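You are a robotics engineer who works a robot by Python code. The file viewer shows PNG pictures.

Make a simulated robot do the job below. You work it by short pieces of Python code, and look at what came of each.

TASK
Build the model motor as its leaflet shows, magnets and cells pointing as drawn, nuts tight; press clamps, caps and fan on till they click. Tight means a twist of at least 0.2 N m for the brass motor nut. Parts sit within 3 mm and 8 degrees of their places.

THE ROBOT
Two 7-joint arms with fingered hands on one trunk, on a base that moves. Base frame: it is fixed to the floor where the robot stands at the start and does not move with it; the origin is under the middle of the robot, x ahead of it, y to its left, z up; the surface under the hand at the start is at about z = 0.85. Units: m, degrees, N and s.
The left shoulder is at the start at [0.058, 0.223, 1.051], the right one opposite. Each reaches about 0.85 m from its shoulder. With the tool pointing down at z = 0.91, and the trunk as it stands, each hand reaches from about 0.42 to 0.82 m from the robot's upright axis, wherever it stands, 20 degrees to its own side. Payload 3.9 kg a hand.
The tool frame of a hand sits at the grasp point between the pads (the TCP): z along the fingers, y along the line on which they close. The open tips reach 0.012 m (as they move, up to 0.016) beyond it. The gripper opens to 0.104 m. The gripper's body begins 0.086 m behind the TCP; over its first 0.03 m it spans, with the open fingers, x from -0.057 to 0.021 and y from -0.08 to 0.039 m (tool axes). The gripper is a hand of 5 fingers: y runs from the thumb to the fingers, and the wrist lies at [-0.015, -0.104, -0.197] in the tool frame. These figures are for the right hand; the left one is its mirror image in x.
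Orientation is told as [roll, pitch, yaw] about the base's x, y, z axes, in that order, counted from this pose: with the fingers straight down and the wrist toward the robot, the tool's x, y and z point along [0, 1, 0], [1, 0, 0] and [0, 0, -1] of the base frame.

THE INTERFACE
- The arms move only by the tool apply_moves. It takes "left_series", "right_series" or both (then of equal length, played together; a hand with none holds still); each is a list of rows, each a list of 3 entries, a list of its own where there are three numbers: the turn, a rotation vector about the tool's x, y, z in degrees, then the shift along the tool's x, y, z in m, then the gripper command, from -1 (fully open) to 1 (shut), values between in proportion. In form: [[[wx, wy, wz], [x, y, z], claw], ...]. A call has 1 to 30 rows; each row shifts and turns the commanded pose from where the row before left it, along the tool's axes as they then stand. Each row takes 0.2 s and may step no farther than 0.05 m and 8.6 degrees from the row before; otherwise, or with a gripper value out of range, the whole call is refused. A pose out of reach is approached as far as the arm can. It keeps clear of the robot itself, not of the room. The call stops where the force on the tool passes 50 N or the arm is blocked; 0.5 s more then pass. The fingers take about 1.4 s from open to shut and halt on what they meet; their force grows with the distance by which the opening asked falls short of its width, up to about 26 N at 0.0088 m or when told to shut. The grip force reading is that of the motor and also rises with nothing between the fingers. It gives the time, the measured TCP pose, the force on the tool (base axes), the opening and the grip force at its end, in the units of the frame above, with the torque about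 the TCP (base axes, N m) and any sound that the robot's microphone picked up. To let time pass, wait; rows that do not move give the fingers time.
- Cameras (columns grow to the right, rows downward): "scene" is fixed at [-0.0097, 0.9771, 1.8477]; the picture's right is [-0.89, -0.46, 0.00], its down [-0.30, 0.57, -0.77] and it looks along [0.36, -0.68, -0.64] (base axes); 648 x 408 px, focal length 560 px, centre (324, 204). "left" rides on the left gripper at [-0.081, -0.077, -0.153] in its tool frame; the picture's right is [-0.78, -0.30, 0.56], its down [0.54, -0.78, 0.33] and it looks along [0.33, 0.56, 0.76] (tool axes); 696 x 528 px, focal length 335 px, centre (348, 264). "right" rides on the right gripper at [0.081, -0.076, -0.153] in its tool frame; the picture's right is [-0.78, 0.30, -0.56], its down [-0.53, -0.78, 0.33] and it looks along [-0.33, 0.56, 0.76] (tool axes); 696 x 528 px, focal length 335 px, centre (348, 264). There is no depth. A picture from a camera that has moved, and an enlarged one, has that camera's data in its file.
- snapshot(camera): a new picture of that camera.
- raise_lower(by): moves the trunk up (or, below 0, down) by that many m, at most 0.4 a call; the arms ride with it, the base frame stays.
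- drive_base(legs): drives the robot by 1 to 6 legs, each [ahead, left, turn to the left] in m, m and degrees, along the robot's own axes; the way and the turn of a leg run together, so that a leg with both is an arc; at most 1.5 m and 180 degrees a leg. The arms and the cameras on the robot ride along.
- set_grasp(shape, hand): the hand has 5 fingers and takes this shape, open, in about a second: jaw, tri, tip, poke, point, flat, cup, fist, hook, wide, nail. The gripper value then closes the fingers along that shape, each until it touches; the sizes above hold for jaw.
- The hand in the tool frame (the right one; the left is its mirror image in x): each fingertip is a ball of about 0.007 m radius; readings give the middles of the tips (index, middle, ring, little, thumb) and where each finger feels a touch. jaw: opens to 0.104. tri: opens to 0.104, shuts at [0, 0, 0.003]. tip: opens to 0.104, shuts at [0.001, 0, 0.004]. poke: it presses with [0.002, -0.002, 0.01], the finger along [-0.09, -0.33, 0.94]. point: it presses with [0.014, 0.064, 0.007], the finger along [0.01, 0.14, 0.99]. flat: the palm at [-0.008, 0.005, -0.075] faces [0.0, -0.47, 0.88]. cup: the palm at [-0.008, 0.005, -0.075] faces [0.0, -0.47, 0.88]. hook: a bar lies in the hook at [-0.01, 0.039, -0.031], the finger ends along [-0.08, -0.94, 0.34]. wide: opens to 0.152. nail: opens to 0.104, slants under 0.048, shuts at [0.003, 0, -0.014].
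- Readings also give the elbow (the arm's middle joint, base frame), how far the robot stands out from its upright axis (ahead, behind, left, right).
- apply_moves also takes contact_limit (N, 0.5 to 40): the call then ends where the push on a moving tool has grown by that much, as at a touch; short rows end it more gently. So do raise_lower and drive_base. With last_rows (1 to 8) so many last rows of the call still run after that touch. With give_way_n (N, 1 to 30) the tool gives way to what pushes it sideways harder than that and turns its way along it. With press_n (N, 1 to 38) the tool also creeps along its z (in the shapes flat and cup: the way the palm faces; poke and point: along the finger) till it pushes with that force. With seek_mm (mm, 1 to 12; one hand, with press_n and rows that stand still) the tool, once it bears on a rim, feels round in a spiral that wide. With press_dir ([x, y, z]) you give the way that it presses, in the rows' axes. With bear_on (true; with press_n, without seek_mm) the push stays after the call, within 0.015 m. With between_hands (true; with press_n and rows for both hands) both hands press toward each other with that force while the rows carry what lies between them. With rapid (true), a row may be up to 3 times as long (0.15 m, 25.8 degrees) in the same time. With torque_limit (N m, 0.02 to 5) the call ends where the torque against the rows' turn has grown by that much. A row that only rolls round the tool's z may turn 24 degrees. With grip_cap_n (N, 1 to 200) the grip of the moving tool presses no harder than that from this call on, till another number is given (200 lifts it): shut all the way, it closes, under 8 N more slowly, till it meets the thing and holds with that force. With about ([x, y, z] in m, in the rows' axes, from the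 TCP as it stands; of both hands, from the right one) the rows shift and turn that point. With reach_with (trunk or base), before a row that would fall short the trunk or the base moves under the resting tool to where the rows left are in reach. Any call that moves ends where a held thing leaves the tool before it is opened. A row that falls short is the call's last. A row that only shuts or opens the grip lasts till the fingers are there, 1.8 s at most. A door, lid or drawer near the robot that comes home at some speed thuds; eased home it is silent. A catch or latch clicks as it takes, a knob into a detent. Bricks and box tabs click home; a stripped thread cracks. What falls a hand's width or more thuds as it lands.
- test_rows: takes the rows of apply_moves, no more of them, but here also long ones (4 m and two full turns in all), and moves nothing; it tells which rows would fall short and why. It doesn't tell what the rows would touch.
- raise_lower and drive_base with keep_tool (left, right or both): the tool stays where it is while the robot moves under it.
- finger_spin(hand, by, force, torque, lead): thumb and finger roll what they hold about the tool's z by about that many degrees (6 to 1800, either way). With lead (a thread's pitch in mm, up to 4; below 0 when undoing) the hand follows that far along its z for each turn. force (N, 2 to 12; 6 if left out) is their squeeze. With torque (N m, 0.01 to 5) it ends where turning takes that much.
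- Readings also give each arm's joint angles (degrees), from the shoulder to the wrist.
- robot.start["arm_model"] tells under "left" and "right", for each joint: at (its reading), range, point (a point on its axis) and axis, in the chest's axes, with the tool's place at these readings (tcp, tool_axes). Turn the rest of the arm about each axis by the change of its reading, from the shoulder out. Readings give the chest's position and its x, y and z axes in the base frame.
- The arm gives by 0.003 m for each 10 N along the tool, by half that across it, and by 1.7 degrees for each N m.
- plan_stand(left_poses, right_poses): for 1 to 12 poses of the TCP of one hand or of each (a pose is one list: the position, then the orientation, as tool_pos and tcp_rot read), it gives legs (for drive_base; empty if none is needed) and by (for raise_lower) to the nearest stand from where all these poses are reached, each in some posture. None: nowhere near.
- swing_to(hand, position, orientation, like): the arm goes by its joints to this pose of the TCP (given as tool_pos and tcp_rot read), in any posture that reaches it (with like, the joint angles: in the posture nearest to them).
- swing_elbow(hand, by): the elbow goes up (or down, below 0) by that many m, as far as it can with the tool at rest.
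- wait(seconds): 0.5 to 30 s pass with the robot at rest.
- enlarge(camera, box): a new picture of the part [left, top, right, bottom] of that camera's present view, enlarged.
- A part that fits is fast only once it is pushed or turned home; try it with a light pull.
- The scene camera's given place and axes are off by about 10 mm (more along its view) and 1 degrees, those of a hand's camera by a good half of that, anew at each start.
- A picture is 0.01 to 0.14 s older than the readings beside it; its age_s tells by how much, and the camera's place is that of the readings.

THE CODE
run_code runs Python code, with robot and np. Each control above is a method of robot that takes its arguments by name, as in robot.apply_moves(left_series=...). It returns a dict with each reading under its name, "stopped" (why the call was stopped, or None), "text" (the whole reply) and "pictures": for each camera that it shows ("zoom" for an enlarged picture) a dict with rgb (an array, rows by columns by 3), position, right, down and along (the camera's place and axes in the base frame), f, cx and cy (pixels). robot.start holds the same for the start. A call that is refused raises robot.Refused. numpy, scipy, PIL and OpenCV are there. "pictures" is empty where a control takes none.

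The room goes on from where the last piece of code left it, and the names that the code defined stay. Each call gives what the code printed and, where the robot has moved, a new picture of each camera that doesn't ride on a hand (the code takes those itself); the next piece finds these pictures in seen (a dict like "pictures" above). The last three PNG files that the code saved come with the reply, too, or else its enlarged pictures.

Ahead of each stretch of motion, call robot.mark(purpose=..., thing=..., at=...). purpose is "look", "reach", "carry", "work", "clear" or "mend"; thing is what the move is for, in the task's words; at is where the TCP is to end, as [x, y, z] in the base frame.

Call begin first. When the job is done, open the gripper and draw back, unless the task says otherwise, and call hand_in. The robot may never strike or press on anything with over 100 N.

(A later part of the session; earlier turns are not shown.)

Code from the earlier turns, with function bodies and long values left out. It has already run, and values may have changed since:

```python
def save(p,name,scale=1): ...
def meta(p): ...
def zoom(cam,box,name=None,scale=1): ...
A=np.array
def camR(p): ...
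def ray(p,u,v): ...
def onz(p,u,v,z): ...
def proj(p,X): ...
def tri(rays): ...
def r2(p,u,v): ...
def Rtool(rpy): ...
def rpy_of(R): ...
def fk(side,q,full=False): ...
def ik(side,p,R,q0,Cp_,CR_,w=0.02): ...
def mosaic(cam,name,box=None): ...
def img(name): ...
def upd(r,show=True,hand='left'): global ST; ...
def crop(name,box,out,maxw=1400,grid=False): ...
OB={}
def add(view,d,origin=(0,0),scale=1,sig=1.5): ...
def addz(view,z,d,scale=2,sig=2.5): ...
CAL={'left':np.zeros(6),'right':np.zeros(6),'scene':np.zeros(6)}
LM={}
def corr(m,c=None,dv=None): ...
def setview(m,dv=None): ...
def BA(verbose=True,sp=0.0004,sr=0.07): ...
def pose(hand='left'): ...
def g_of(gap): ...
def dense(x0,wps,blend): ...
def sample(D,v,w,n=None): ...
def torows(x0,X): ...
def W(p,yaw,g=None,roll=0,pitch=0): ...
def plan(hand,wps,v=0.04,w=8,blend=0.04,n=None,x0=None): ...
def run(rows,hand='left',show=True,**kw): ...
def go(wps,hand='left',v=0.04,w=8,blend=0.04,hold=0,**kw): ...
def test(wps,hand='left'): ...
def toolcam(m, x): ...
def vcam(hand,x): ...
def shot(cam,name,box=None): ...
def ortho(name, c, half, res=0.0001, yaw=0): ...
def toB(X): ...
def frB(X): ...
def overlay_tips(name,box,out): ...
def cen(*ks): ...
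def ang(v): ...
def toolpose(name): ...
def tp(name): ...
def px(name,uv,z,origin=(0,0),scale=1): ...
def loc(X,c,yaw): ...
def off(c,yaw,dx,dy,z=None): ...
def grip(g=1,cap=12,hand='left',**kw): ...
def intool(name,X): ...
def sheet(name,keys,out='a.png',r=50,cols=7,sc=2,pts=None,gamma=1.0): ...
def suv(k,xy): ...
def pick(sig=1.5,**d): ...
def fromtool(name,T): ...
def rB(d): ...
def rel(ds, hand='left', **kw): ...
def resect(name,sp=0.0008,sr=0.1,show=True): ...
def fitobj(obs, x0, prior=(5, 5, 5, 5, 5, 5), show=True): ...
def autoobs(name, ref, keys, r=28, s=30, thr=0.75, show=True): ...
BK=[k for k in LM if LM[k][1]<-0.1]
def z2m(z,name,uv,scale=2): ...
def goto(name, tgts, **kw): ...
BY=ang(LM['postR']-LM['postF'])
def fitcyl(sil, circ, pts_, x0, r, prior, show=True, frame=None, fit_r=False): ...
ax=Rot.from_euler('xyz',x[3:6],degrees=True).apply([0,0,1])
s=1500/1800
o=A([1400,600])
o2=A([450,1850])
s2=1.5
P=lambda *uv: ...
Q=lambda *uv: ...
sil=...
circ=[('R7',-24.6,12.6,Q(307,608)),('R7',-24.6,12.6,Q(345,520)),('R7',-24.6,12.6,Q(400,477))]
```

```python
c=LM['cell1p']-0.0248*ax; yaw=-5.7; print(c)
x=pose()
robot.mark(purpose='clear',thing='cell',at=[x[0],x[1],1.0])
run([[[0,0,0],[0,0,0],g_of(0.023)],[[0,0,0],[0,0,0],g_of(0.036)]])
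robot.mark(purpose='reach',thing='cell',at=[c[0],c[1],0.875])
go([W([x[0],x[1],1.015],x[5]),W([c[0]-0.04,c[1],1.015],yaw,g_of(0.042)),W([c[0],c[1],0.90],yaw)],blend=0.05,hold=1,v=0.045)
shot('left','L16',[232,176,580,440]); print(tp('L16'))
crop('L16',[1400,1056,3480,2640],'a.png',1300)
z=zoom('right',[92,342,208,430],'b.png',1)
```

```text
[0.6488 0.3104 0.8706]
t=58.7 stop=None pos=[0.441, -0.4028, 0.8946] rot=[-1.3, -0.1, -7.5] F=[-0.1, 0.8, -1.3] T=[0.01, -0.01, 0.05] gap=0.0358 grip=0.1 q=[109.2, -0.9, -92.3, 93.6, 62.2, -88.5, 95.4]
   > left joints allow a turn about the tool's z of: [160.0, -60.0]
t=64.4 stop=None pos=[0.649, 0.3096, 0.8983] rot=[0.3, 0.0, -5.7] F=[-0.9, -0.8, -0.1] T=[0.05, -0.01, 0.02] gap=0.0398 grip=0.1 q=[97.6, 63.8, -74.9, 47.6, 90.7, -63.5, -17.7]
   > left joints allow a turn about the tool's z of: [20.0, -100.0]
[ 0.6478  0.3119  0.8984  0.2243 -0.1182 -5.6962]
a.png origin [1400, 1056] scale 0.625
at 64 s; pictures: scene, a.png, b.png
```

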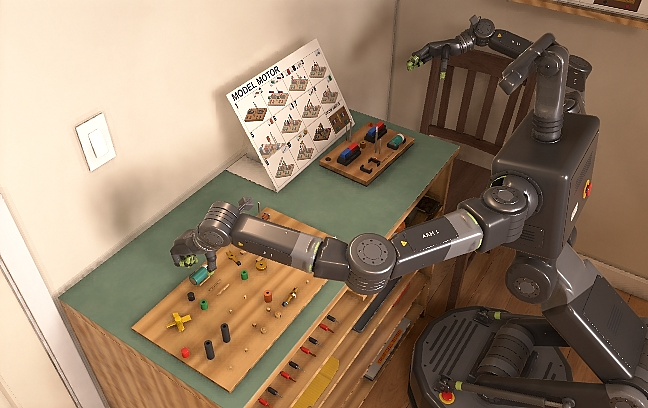

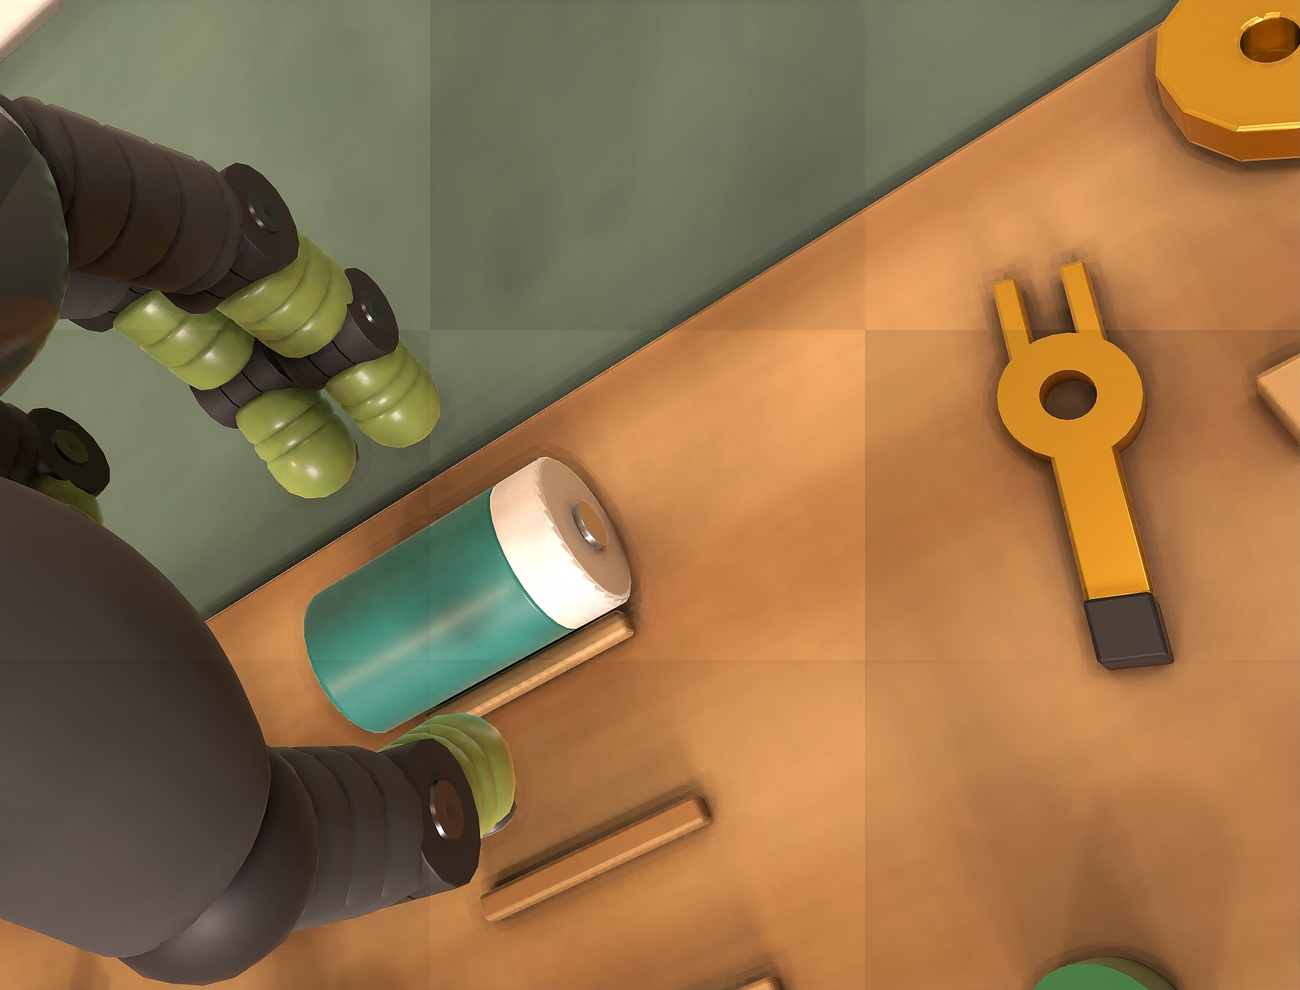

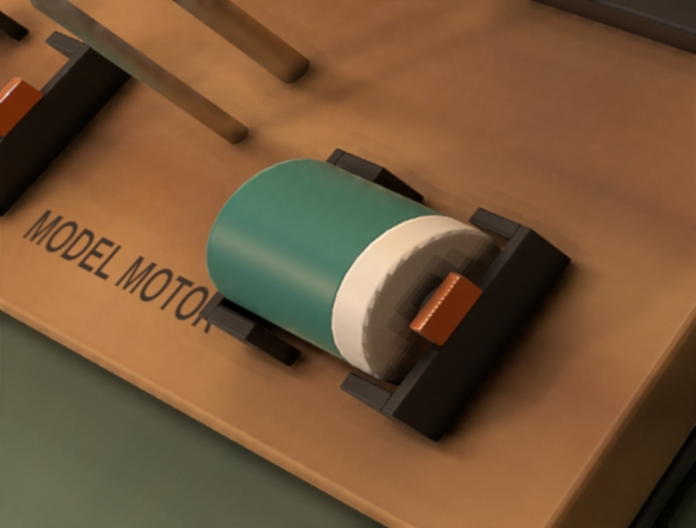

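```python
add('L16',dict(cell1p=(593,524),br1=(1068,394),nut1=(1271,36)),(1400,1056),0.625,sig=2); resect('L16'); print(tp('L16'))
g=off(c,yaw,0.0012,0.0003,c[2]+0.0052)
goto('L16',[W([g[0],g[1],0.892],yaw),W(g,yaw)],v=0.012,blend=0.006)
r=grip(1,12); print(r['left_fingertips'])
tgt=frB([-0.075+0.002,0.073,0.903]); x=pose()
robot.mark(purpose='carry',thing='cell',at=[tgt[0],tgt[1],0.889])
go([W([x[0],x[1],0.97],x[5]),W([0.50,0.12,0.97],BY),W([tgt[0],tgt[1],0.96],BY),W(tgt,BY)],blend=0.05,hold=1,v=0.045)
shot('left','L17',[232,88,580,440]); shot('right','R9',[0,264,348,440]); print(tp('L17'))
autoobs('R9','R2',BK,thr=0.8,show=False); resect('R9')
crop('L17',[1500,600,3300,2400],'a.png',1500)
crop('R9',[250,1800,850,2350],'b.png',1200)
```

```text
L16 dv [ 0.44 -0.52 -0.21] [-0.   -0.02 -0.04] {'cell1p': 0.3, 'br1': 2.7, 'nut1': 2.0}
[ 0.6483  0.3113  0.8982  0.2211 -0.1348 -5.7399]
t=65.2 stop=None pos=[0.6503, 0.3119, 0.8767] rot=[0.1, 0.4, -5.6] F=[-1.2, -0.2, -0.4] T=[0.03, -0.02, -0.01] gap=0.0398 grip=0.0 q=[96.4, 63.4, -77.7, 46.3, 93.6, -60.8, -18.9]
   > left joints allow a turn about the tool's z of: [20.0, -100.0]
t=66.6 stop=None pos=[0.6508, 0.3097, 0.8778] rot=[0.0, 0.2, -5.7] F=[3.4, -0.6, 2.4] T=[0.01, -0.01, -0.01] gap=0.0192 grip=11.8 q=[96.5, 63.3, -77.7, 46.2, 93.6, -60.8, -18.8]
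   > left_touch: [[-0.009, 0.0116, 0.0052], [0.01, 0.0107, 0.004], -, -, [-0.0001, -0.0145, 0.004]]
   > left joints allow a turn about the tool's z of: [20.0, -100.0]
[[-0.0084, 0.0156, 0.003], [0.0093, 0.0163, 0.0043], [0.025, -0.0069, -0.0577], [0.0364, -0.0089, -0.0642], [-0.0008, -0.0191, 0.0032]]
t=71.6 stop=None pos=[0.4629, -0.2536, 0.9017] rot=[-0.2, 0.0, -9.3] F=[-0.9, -0.8, -0.6] T=[-0.01, -0.01, 0.0] gap=0.019 grip=12.3 q=[107.0, 25.4, -88.0, 114.6, 60.9, -89.3, 86.5]
   > left_touch: [[-0.0075, 0.0116, 0.0058], [0.0091, 0.0114, 0.0037], -, -, [0.001, -0.0142, 0.0045]]
   > left joints allow a turn about the tool's z of: [220.0, -130.0]
[ 0.4628 -0.2529  0.9018 -0.3093 -0.0172 -9.365 ]
R9 dv [ 0.65 -1.02 -0.47] [ 0.01 -0.08  0.09] {'bBL': 0.1, 'bearing': 0.3, 'blackpin': 1.8, 'hL4': 1.5, 'mhL2': 0.6, 'mhL4': 1.6, 'bBR': 0.2, 'hR2': 6.7, 'hR3': 8.0, 'hR4': 3.0, 'mhR2': 0.9, 'mhR4': 0.1, 'redpin': 0.6}
a.png origin [1500, 600] scale 0.8333
b.png origin [250, 1800] scale 2.0
at 72 s; pictures: scene, a.png, b.png
```

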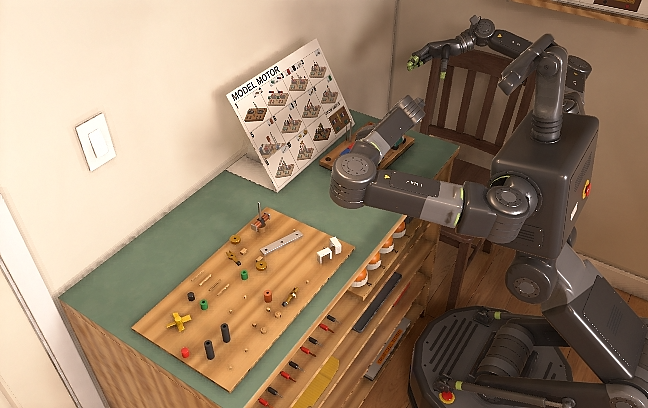

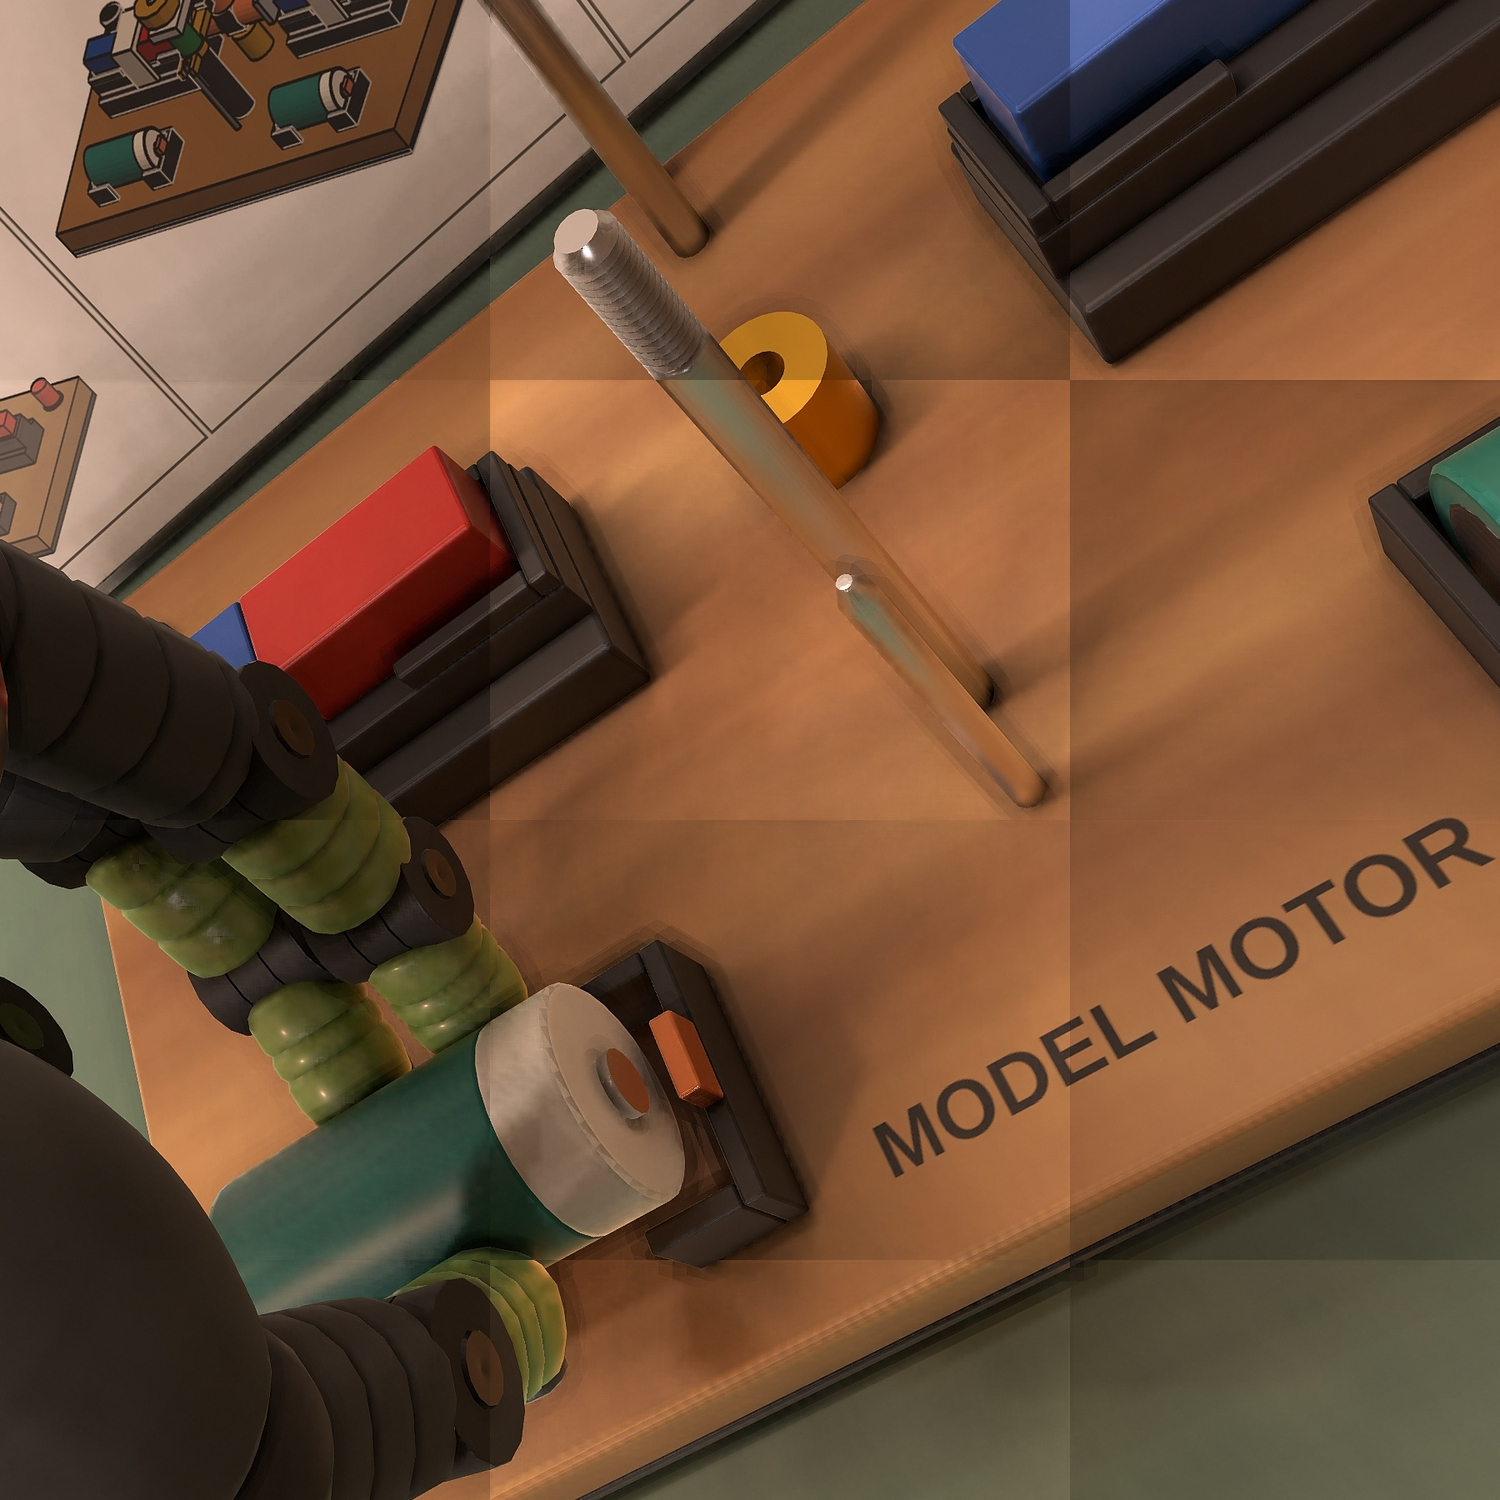

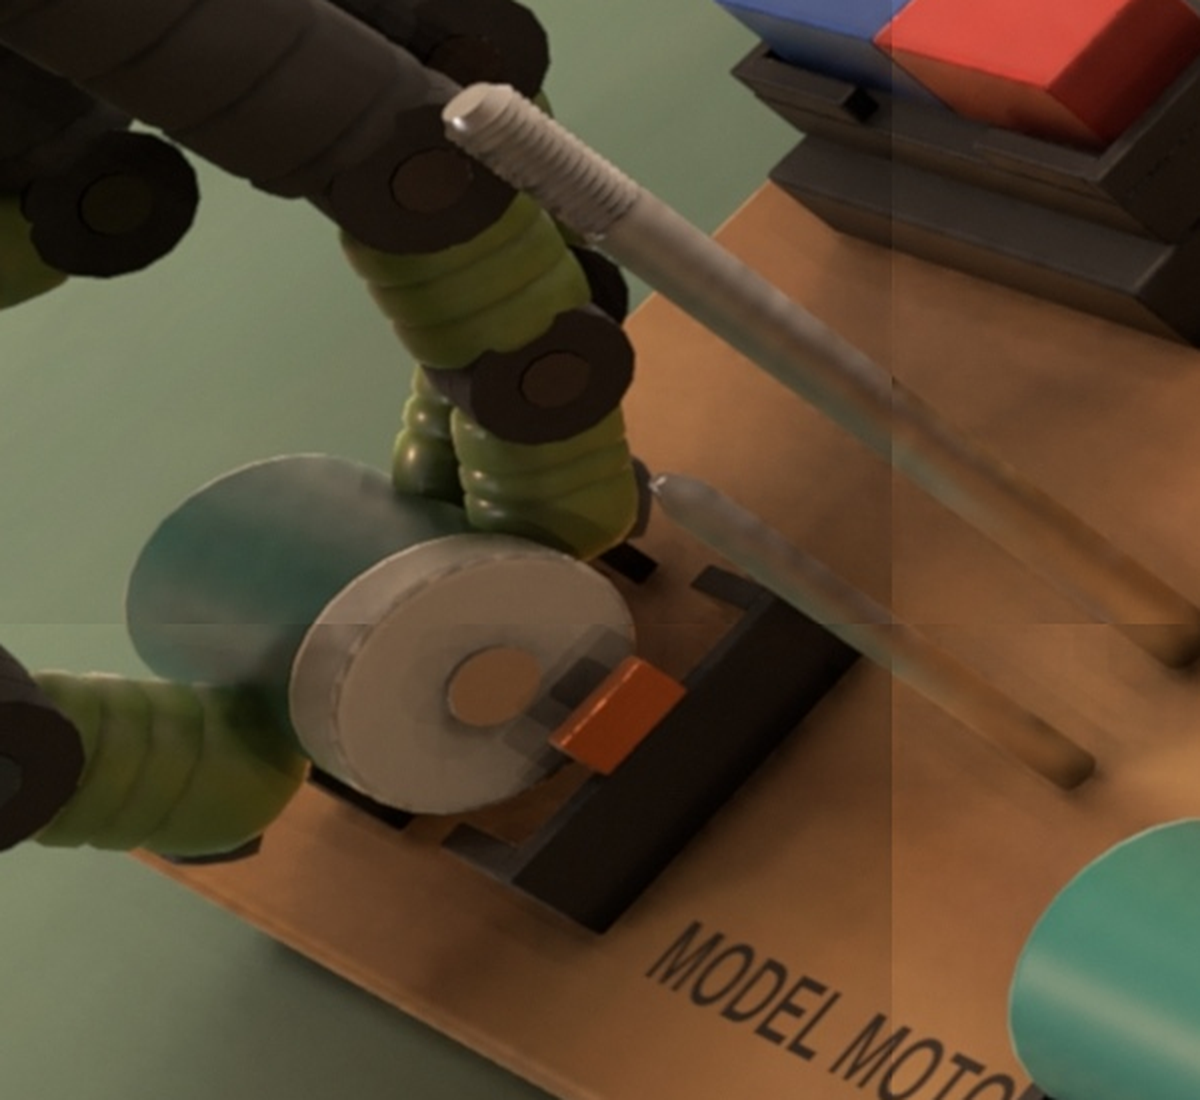

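```python
s=1500/1800; o=A([1500,600]); o2=A([250,1800]); s2=2
add('L17',dict(postF=(576,231),pinF=(844,581),tabL=(676,1051),mhL2=(490,451),mhL3=(550,570),hL3=(657,940),hL4=(764,1188),hR1=(1368,497)),o,s,sig=2.5)
for k in ('hR2','hR3','hR4'): OB.pop(('R9',k),None)
add('R9',dict(postF=(468,106),pinF=(656,484),tabL=(594,701)),o2,s2,sig=2)
resect('L17'); resect('R9'); print(tp('L17'))
P=lambda *uv:o+A(uv)/s; Q=lambda *uv:o2+A(uv)/s2
sil=[('L17',P(235,1178)),('L17',P(400,1081)),('L17',P(540,987)),('L17',P(650,1213)),('L17',P(560,1256)),('R9',Q(370,466)),('R9',Q(545,540))]
circ=[('R9',-24.6,12.6,Q(126,608)),('R9',-24.6,12.6,Q(165,518)),('R9',-24.6,12.6,Q(230,470))]
x=fitcyl(sil,circ,[('L17',(0,0,24.8),P(629,1081)),('R9',(0,0,24.8),Q(498,687))],[-75,73,898,90,0,0],12.9,(5,5,5,5,.01,5),frame=frB)
print(toB(tp('L17')[:3])*1e3)
```

```text
L17 dv [ 0.18 -0.13 -0.23] [ 0.   -0.15 -0.  ] {'postF': 5.4, 'pinF': 0.9, 'tabL': 5.0, 'mhL2': 2.1, 'mhL3': 6.6, 'hL3': 2.6, 'hL4': 1.7, 'hR1': 3.7}
R9 dv [ 0.51 -0.72 -0.3 ] [-0.01 -0.06  0.05] {'bBL': 0.6, 'bearing': 0.4, 'blackpin': 1.9, 'hL4': 1.7, 'mhL2': 0.5, 'mhL4': 1.8, 'bBR': 0.5, 'mhR2': 0.5, 'mhR4': 0.2, 'redpin': 0.7, 'postF': 2.4, 'pinF': 1.9, 'tabL': 1.4}
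[ 0.4634 -0.253   0.9018 -0.2802 -0.1664 -9.3668]
cyl [-78.28  73.78 895.69  90.12   0.    -0.65] sd [0.14 0.27 0.25 0.51 0.01 0.32] res [-0.1 -3.9  4.4  3.1 -2.3  0.6  2.3 -0.8  0.5  2.1 -1.1 -1.2 -0.   0.4]
[-74.2094  73.9779 901.7987]
at 72 s; pictures: none, as the robot has not moved
```

```python
rel([(3.0,-0.6,-1,0,0,0.5),(3.0,-0.6,-13,0,0,0.5)],v=0.004,blend=0.001,contact_limit=3.5)
z=zoom('left',[285,250,455,380],'a.png',1.2)
z=zoom('right',[40,315,140,391],'b.png',1.2)
```

```text
t=73.4 stop=stopped in row 6 (left hand): the force on the tool changed by as much as was asked; the commanded pose now lies on the row's line, as far along as the tool got pos=[0.4674, -0.2551, 0.8928] rot=[-0.3, -0.1, -8.8] F=[0.1, 2.3, 0.9] T=[0.02, -0.02, 0.02] gap=0.0179 grip=12.3 q=[105.9, 25.1, -88.7, 113.8, 59.6, -89.0, 86.9]
   > left_touch: [[-0.01, 0.0117, 0.0057], [0.0094, 0.0119, 0.0047], -, -, [-0.0001, -0.0145, 0.0033]]
   > left joints allow a turn about the tool's z of: [220.0, -130.0]
   > stopped in row 6 (left hand): the force on the tool changed by as much as was asked; the commanded pose now lies on the row's line, as far along as the tool got
at 73 s; pictures: scene, a.png, b.png
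```

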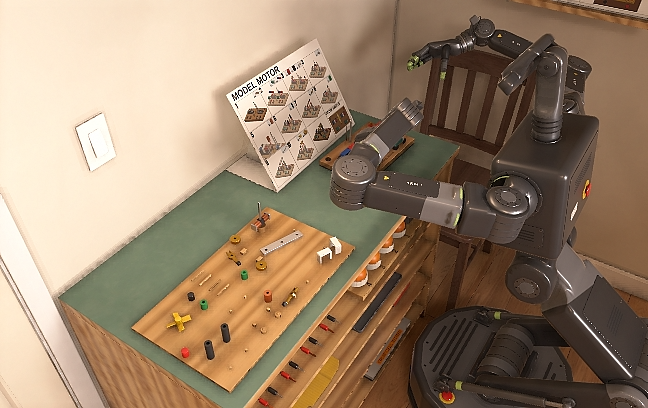

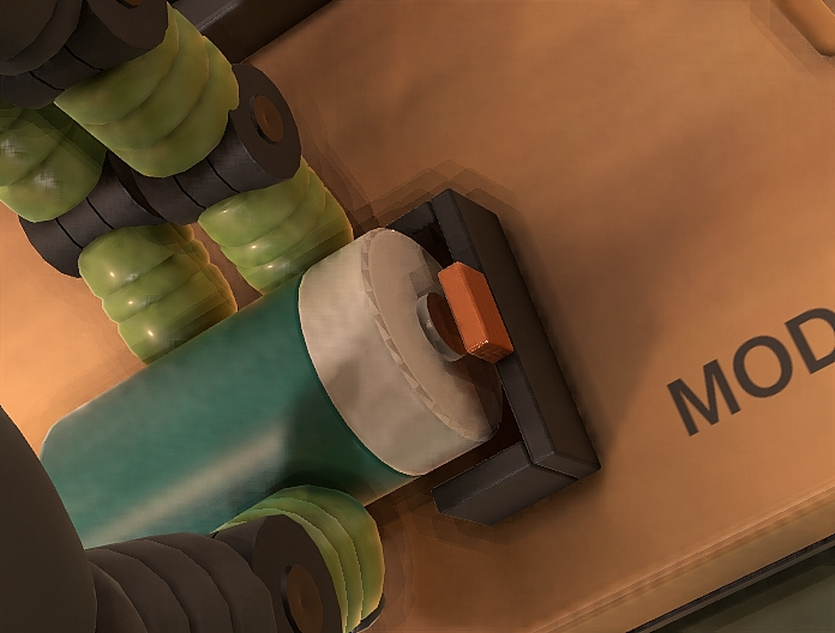

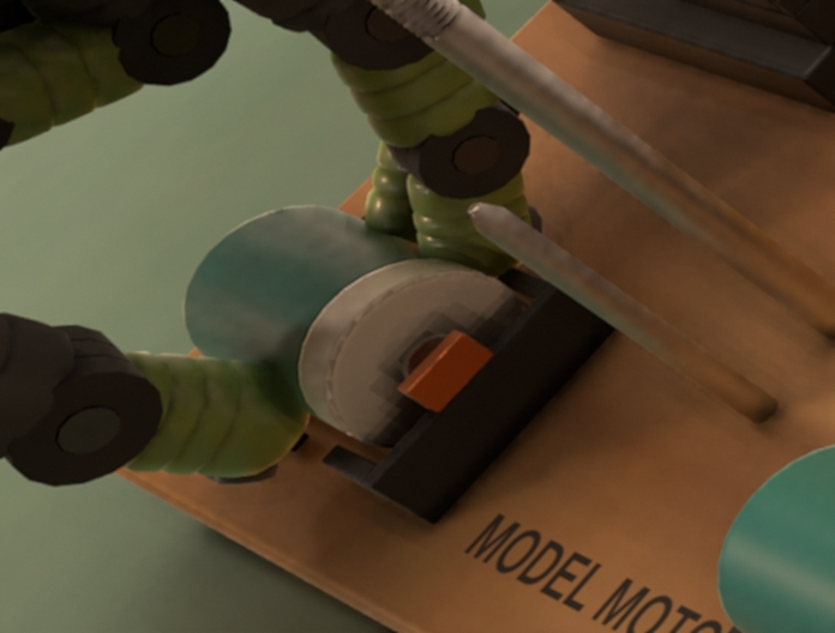

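```python
for k in ('hR2','hR3','hR4'):
    for v in ('R7','R8','R5','R6','R4'): OB.pop((v,k),None)
OB.pop(('L15','mhR3'),None)
BA(False,sp=0.0008,sr=0.09)
B0=(LM['postF']+LM['postR'])/2; BY=ang(LM['postR']-LM['postF']); print(B0,BY,CAL['left'])
for k in ['black','red','blackpin','redpin']: print(k,LM[k],toB(LM[k])*1e3)
c=LM['black']; x=pose()
wp=[W([x[0],x[1],0.96],x[5]),W([0.50,0.15,0.96],10,g_of(0.032)),W([c[0],c[1],0.96],35),W([c[0],c[1],0.897],35)]
test(wp+[W([c[0],c[1],0.87],35),W([c[0],c[1],0.99],35),W(frB([0.046,0.115,0.99]),-60),W(frB([0.046,0.115,0.886]),-60),W(frB([0.046,0.115,0.99]),-60),W([0.548,0.497,0.97],60),W([0.548,0.497,0.87],60),W([0.548,0.497,1.0],60),W([0.5,0,1.0],0),W(frB([0.046,-0.115,1.0]),-70),W(frB([0.046,-0.115,0.886]),-70)])
robot.mark(purpose='clear',thing='cell',at=[x[0],x[1],0.95])
run([[[0,0,0],[0,0,0],g_of(0.022)],[[0,0,0],[0,0,0],g_of(0.035)]])
robot.mark(purpose='reach',thing='black cap',at=[c[0],c[1],0.873])
go(wp,blend=0.05,hold=1,v=0.045)
shot('left','L18',[232,176,696,440]); print(tp('L18'))
crop('L18',[1400,1056,4176,2640],'a.png',1735)
z=zoom('right',[40,315,140,391],'b.png',1)
```

```text
[ 0.5244 -0.3379  0.9625] -9.478386748772616 [ 0.0071 -0.001   0.0015 -0.0025  0.0006 -0.0024]
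black [0.6308 0.3716 0.8736] [-11.8607 717.4288 873.5587]
red [0.5484 0.4974 0.8749] [-113.843   827.8923  874.9093]
blackpin [ 0.5886 -0.2323  0.8832] [ 45.9431 114.7945 883.1507]
redpin [ 0.5508 -0.459   0.883 ] [  46.0431 -114.9983  883.0247]
every row is in reach
left fingertips at the last pose, as now bent (base frame): [[0.547, -0.477, 0.882], [0.564, -0.472, 0.881], [0.572, -0.448, 0.952], [0.583, -0.443, 0.957], [0.545, -0.441, 0.883]]
t=74.9 stop=None pos=[0.4669, -0.2565, 0.8942] rot=[-0.3, -0.1, -8.9] F=[0.5, -0.2, -0.7] T=[0.02, 0.0, 0.03] gap=0.0365 grip=0.0 q=[105.9, 25.0, -88.7, 113.8, 59.6, -88.9, 86.8]
   > left joints allow a turn about the tool's z of: [220.0, -130.0]
t=80.2 stop=None pos=[0.6315, 0.3726, 0.8994] rot=[0.1, 0.0, 34.8] F=[0.4, 0.1, 0.1] T=[-0.02, -0.01, 0.0] gap=0.0327 grip=0.2 q=[103.7, 66.6, -85.1, 53.3, 68.0, -65.1, 30.9]
   > left joints allow a turn about the tool's z of: [40.0, -60.0]
[ 0.6314  0.3739  0.8996  0.0814  0.0571 34.8157]
a.png origin [1400, 1056] scale 0.625
at 80 s; pictures: scene, a.png, b.png
```

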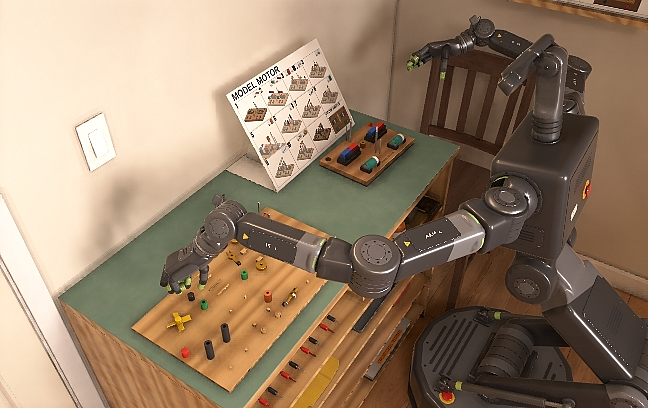

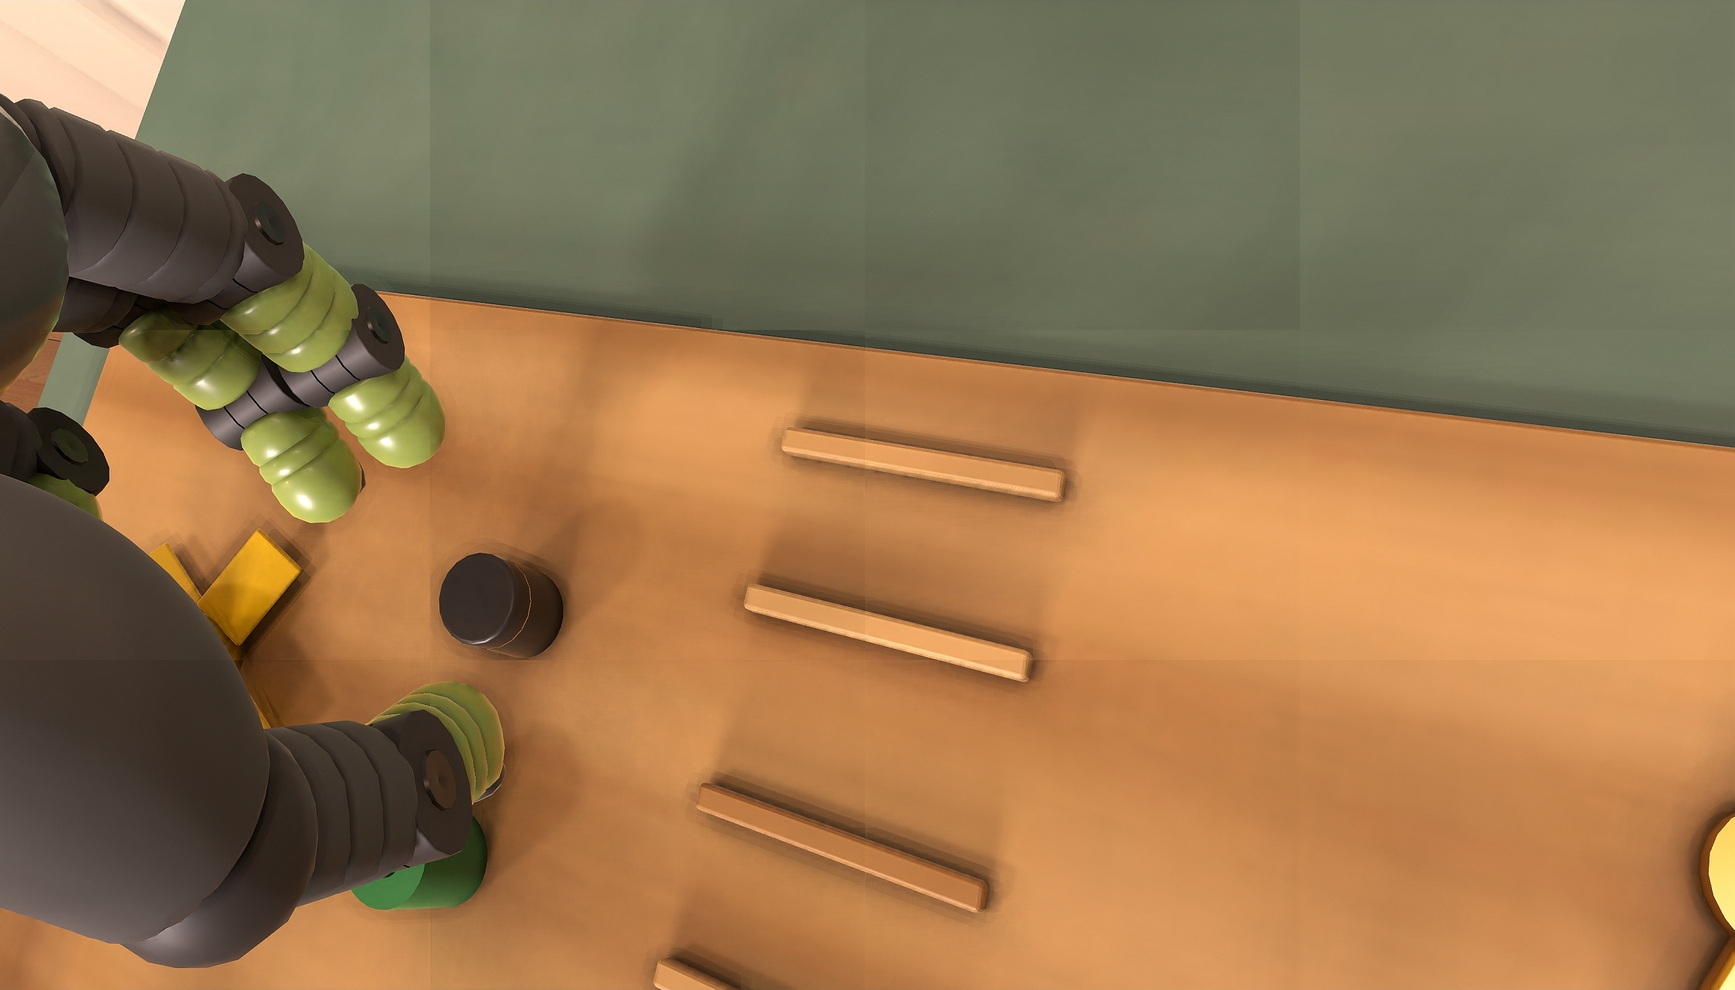

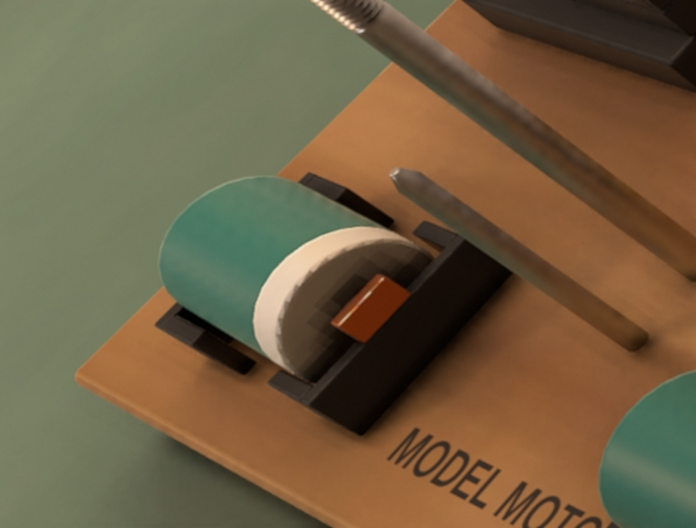

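```python
s=0.625;o=A([1400,1056]); P=lambda *uv:o+A(uv)/s
add('L18',dict(black=(477,599)),o,s,sig=2.5); resect('L18')
c=LM['black']
for h in (15,16,17):
    x=fitcyl([('L18',P(495,554)),('L18',P(535,567)),('L18',P(475,646)),('L18',P(515,656))],[('L18',-0.5,7,P(440,604)),('L18',-h,7,P(563,608)),('L18',-h,7,P(548,648))],[('L18',(0,0,0),P(477,599))],[*(c*1e3),0,0,0],7,(2,2,0.1,.01,.01,.01),fit_r=True)
print(tp('L18'))
```

```text
L18 dv [-0.89  0.09 -0.  ] [0.   0.04 0.02] {'black': 0.8}
cyl [631.12 371.55 873.56  -0.    -0.    -0.     0.61] sd [0.09 0.15 0.1  0.01 0.01 0.01 0.09] res [-0.9  2.1 -0.9 -1.6  0.4 -0.5  1.6  1.1 -2.3]
cyl [631.16 371.78 873.56   0.    -0.     0.     0.52] sd [0.09 0.15 0.1  0.01 0.01 0.01 0.09] res [-0.   3.   0.1 -0.5 -0.6 -2.4  0.  -0.7 -3. ]
cyl [631.2  372.01 873.55   0.    -0.     0.     0.43] sd [0.09 0.15 0.1  0.01 0.01 0.01 0.09] res [ 0.9  3.9  1.2  0.5 -1.6 -4.3 -1.5 -2.4 -3.7]
[ 0.6303  0.374   0.8996  0.1063  0.0856 34.8406]
at 80 s; pictures: none, as the robot has not moved
```

```python
c=x[:3]*1e-3; c[1]=0.3717; yaw=35
g=off(c,yaw,0.0,0,c[2]-0.0015)
goto('L18',[W([g[0],g[1],0.89],yaw,g_of(0.027)),W(g,yaw)],v=0.012,blend=0.006)
r=grip(1,10); print(r['left_fingertips'])
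shot('left','L19',[232,176,464,440]); print(tp('L19'))
crop('L19',[1700,1600,2400,2300],'a.png',1050)
```

```text
t=81.5 stop=None pos=[0.6331, 0.3712, 0.8729] rot=[-0.1, -0.4, 35.2] F=[0.2, 0.4, 0.3] T=[0.01, 0.0, -0.01] gap=0.0264 grip=0.0 q=[99.9, 67.3, -85.2, 54.9, 67.4, -61.8, 34.0]
   > left joints allow a turn about the tool's z of: [50.0, -60.0]
t=83.1 stop=None pos=[0.633, 0.3713, 0.8729] rot=[-0.1, -0.4, 35.2] F=[-0.6, 0.5, -0.2] T=[-0.02, -0.01, 0.03] gap=0.0065 grip=7.9 q=[99.9, 67.3, -85.2, 54.9, 67.4, -61.9, 33.9]
   > left_touch: [[-0.0034, 0.0066, 0.0031], [0.0059, 0.0077, 0.0041], -, -, [-0.0007, -0.0049, 0.004]]
   > left joints allow a turn about the tool's z of: [50.0, -60.0]
[[-0.0085, 0.0111, 0.0039], [0.0078, 0.012, 0.0044], [0.0238, -0.007, -0.059], [0.0347, -0.0077, -0.0657], [-0.0008, -0.0112, 0.0032]]
[ 0.6322  0.3713  0.8719 -0.1039 -0.3687 35.1898]
a.png origin [1700, 1600] scale 1.5
at 83 s; pictures: scene, a.png
```

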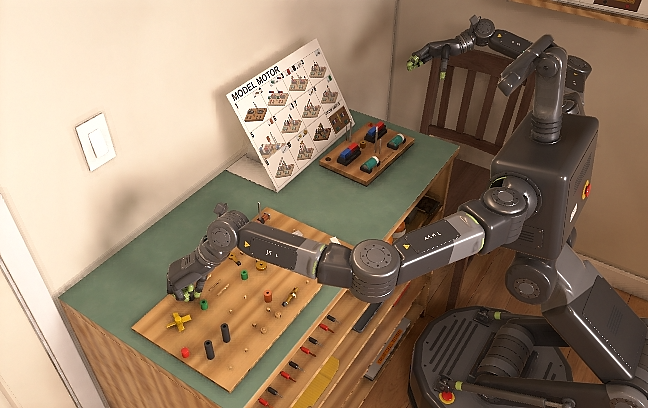

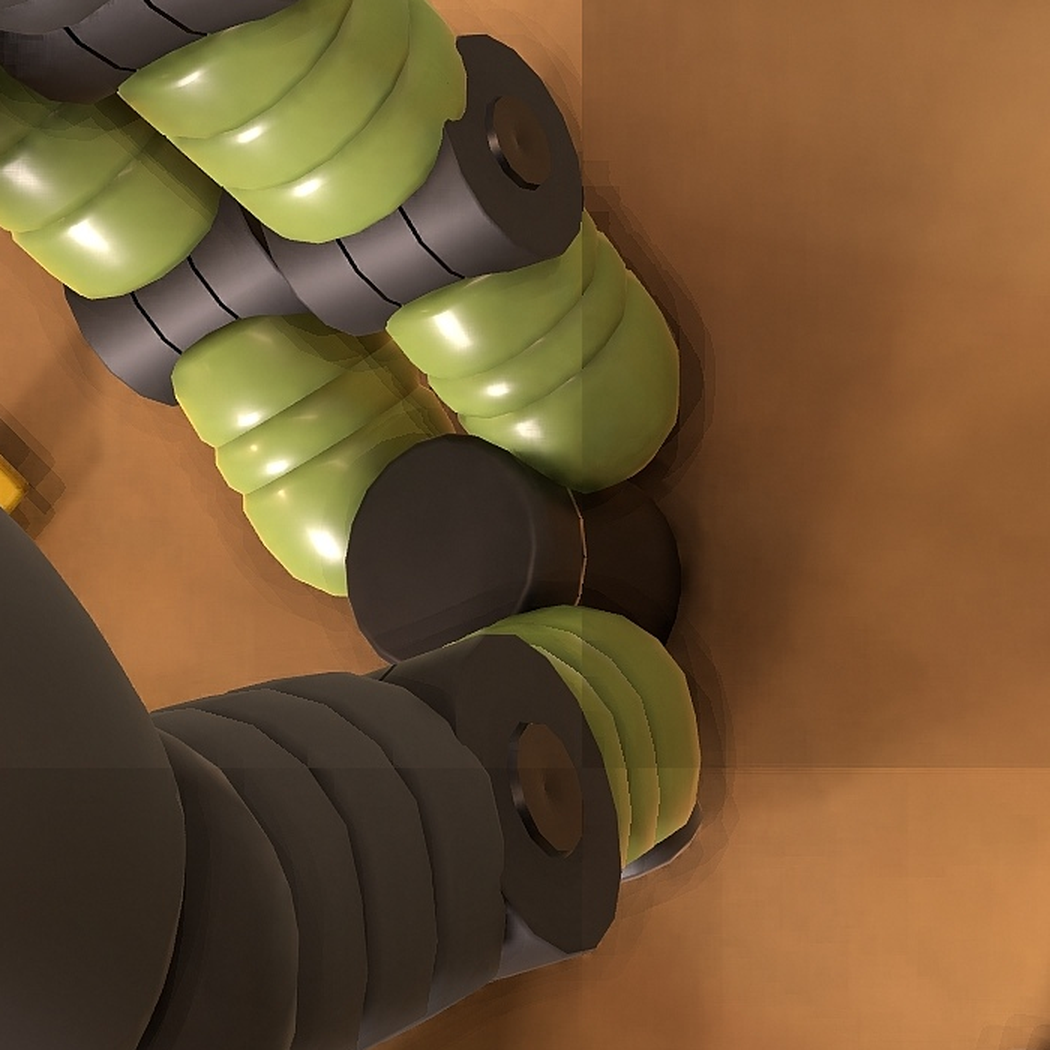

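```python
ct=intool('L19',px('L19',(440,552),0.8736,(1700,1600),1.5)); print(ct*1e3)
def tcp_for(X,T,yaw,z): 
    p=A(X)-Rtool([0,0,yaw])@A(T); p[2]=z; return p
yw=-60; tgt=tcp_for(LM['blackpin'],ct,yw,0.903); x=pose()
robot.mark(purpose='carry',thing='black cap',at=[tgt[0],tgt[1],0.886])
go([W([x[0],x[1],0.97],x[5]),W([0.52,0.12,0.98],-15),W([tgt[0],tgt[1],0.97],yw),W(tgt,yw)],blend=0.05,hold=1,v=0.045)
shot('left','L20',[232,88,696,440]); shot('right','R10',[0,176,348,352]); print(tp('L20'))
RK=[k for k in BK if k not in ('hR2','hR3','hR4','hR1','hL1','hL2','mhR1')]
autoobs('R10','R2',RK,thr=0.8,show=False); resect('R10')
crop('L20',[1600,528,4176,2640],'a.png',1610)
crop('R10',[650,1480,1050,1880],'b.png',1000)
```

```text
[-1.3296 -0.9122 -1.7513]
t=88.1 stop=None pos=[0.5856, -0.2333, 0.901] rot=[-0.1, 0.1, -59.9] F=[-0.3, -0.6, 0.1] T=[0.01, -0.01, -0.03] gap=0.0068 grip=10.0 q=[100.1, 29.8, -81.4, 80.7, 90.5, -61.7, -2.5]
   > left_touch: [[-0.0047, 0.0064, 0.0032], [0.0072, 0.0073, 0.0038], -, -, [0.0003, -0.0059, 0.0035]]
   > left joints allow a turn about the tool's z of: [70.0, -150.0]
[  0.5876  -0.2347   0.9014  -0.1319   0.0948 -59.9073]
R10 dv [ 0.61 -0.88 -0.06] [-0.09 -0.    0.03] {'bearing': 0.3, 'mhL2': 1.0, 'mhL4': 2.0, 'pinF': 0.6, 'postF': 1.5, 'bBR': 0.4, 'mhR2': 0.5, 'mhR4': 0.5, 'redpin': 0.9}
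a.png origin [1600, 528] scale 0.625
b.png origin [650, 1480] scale 2.5
at 88 s; pictures: scene, a.png, b.png
```

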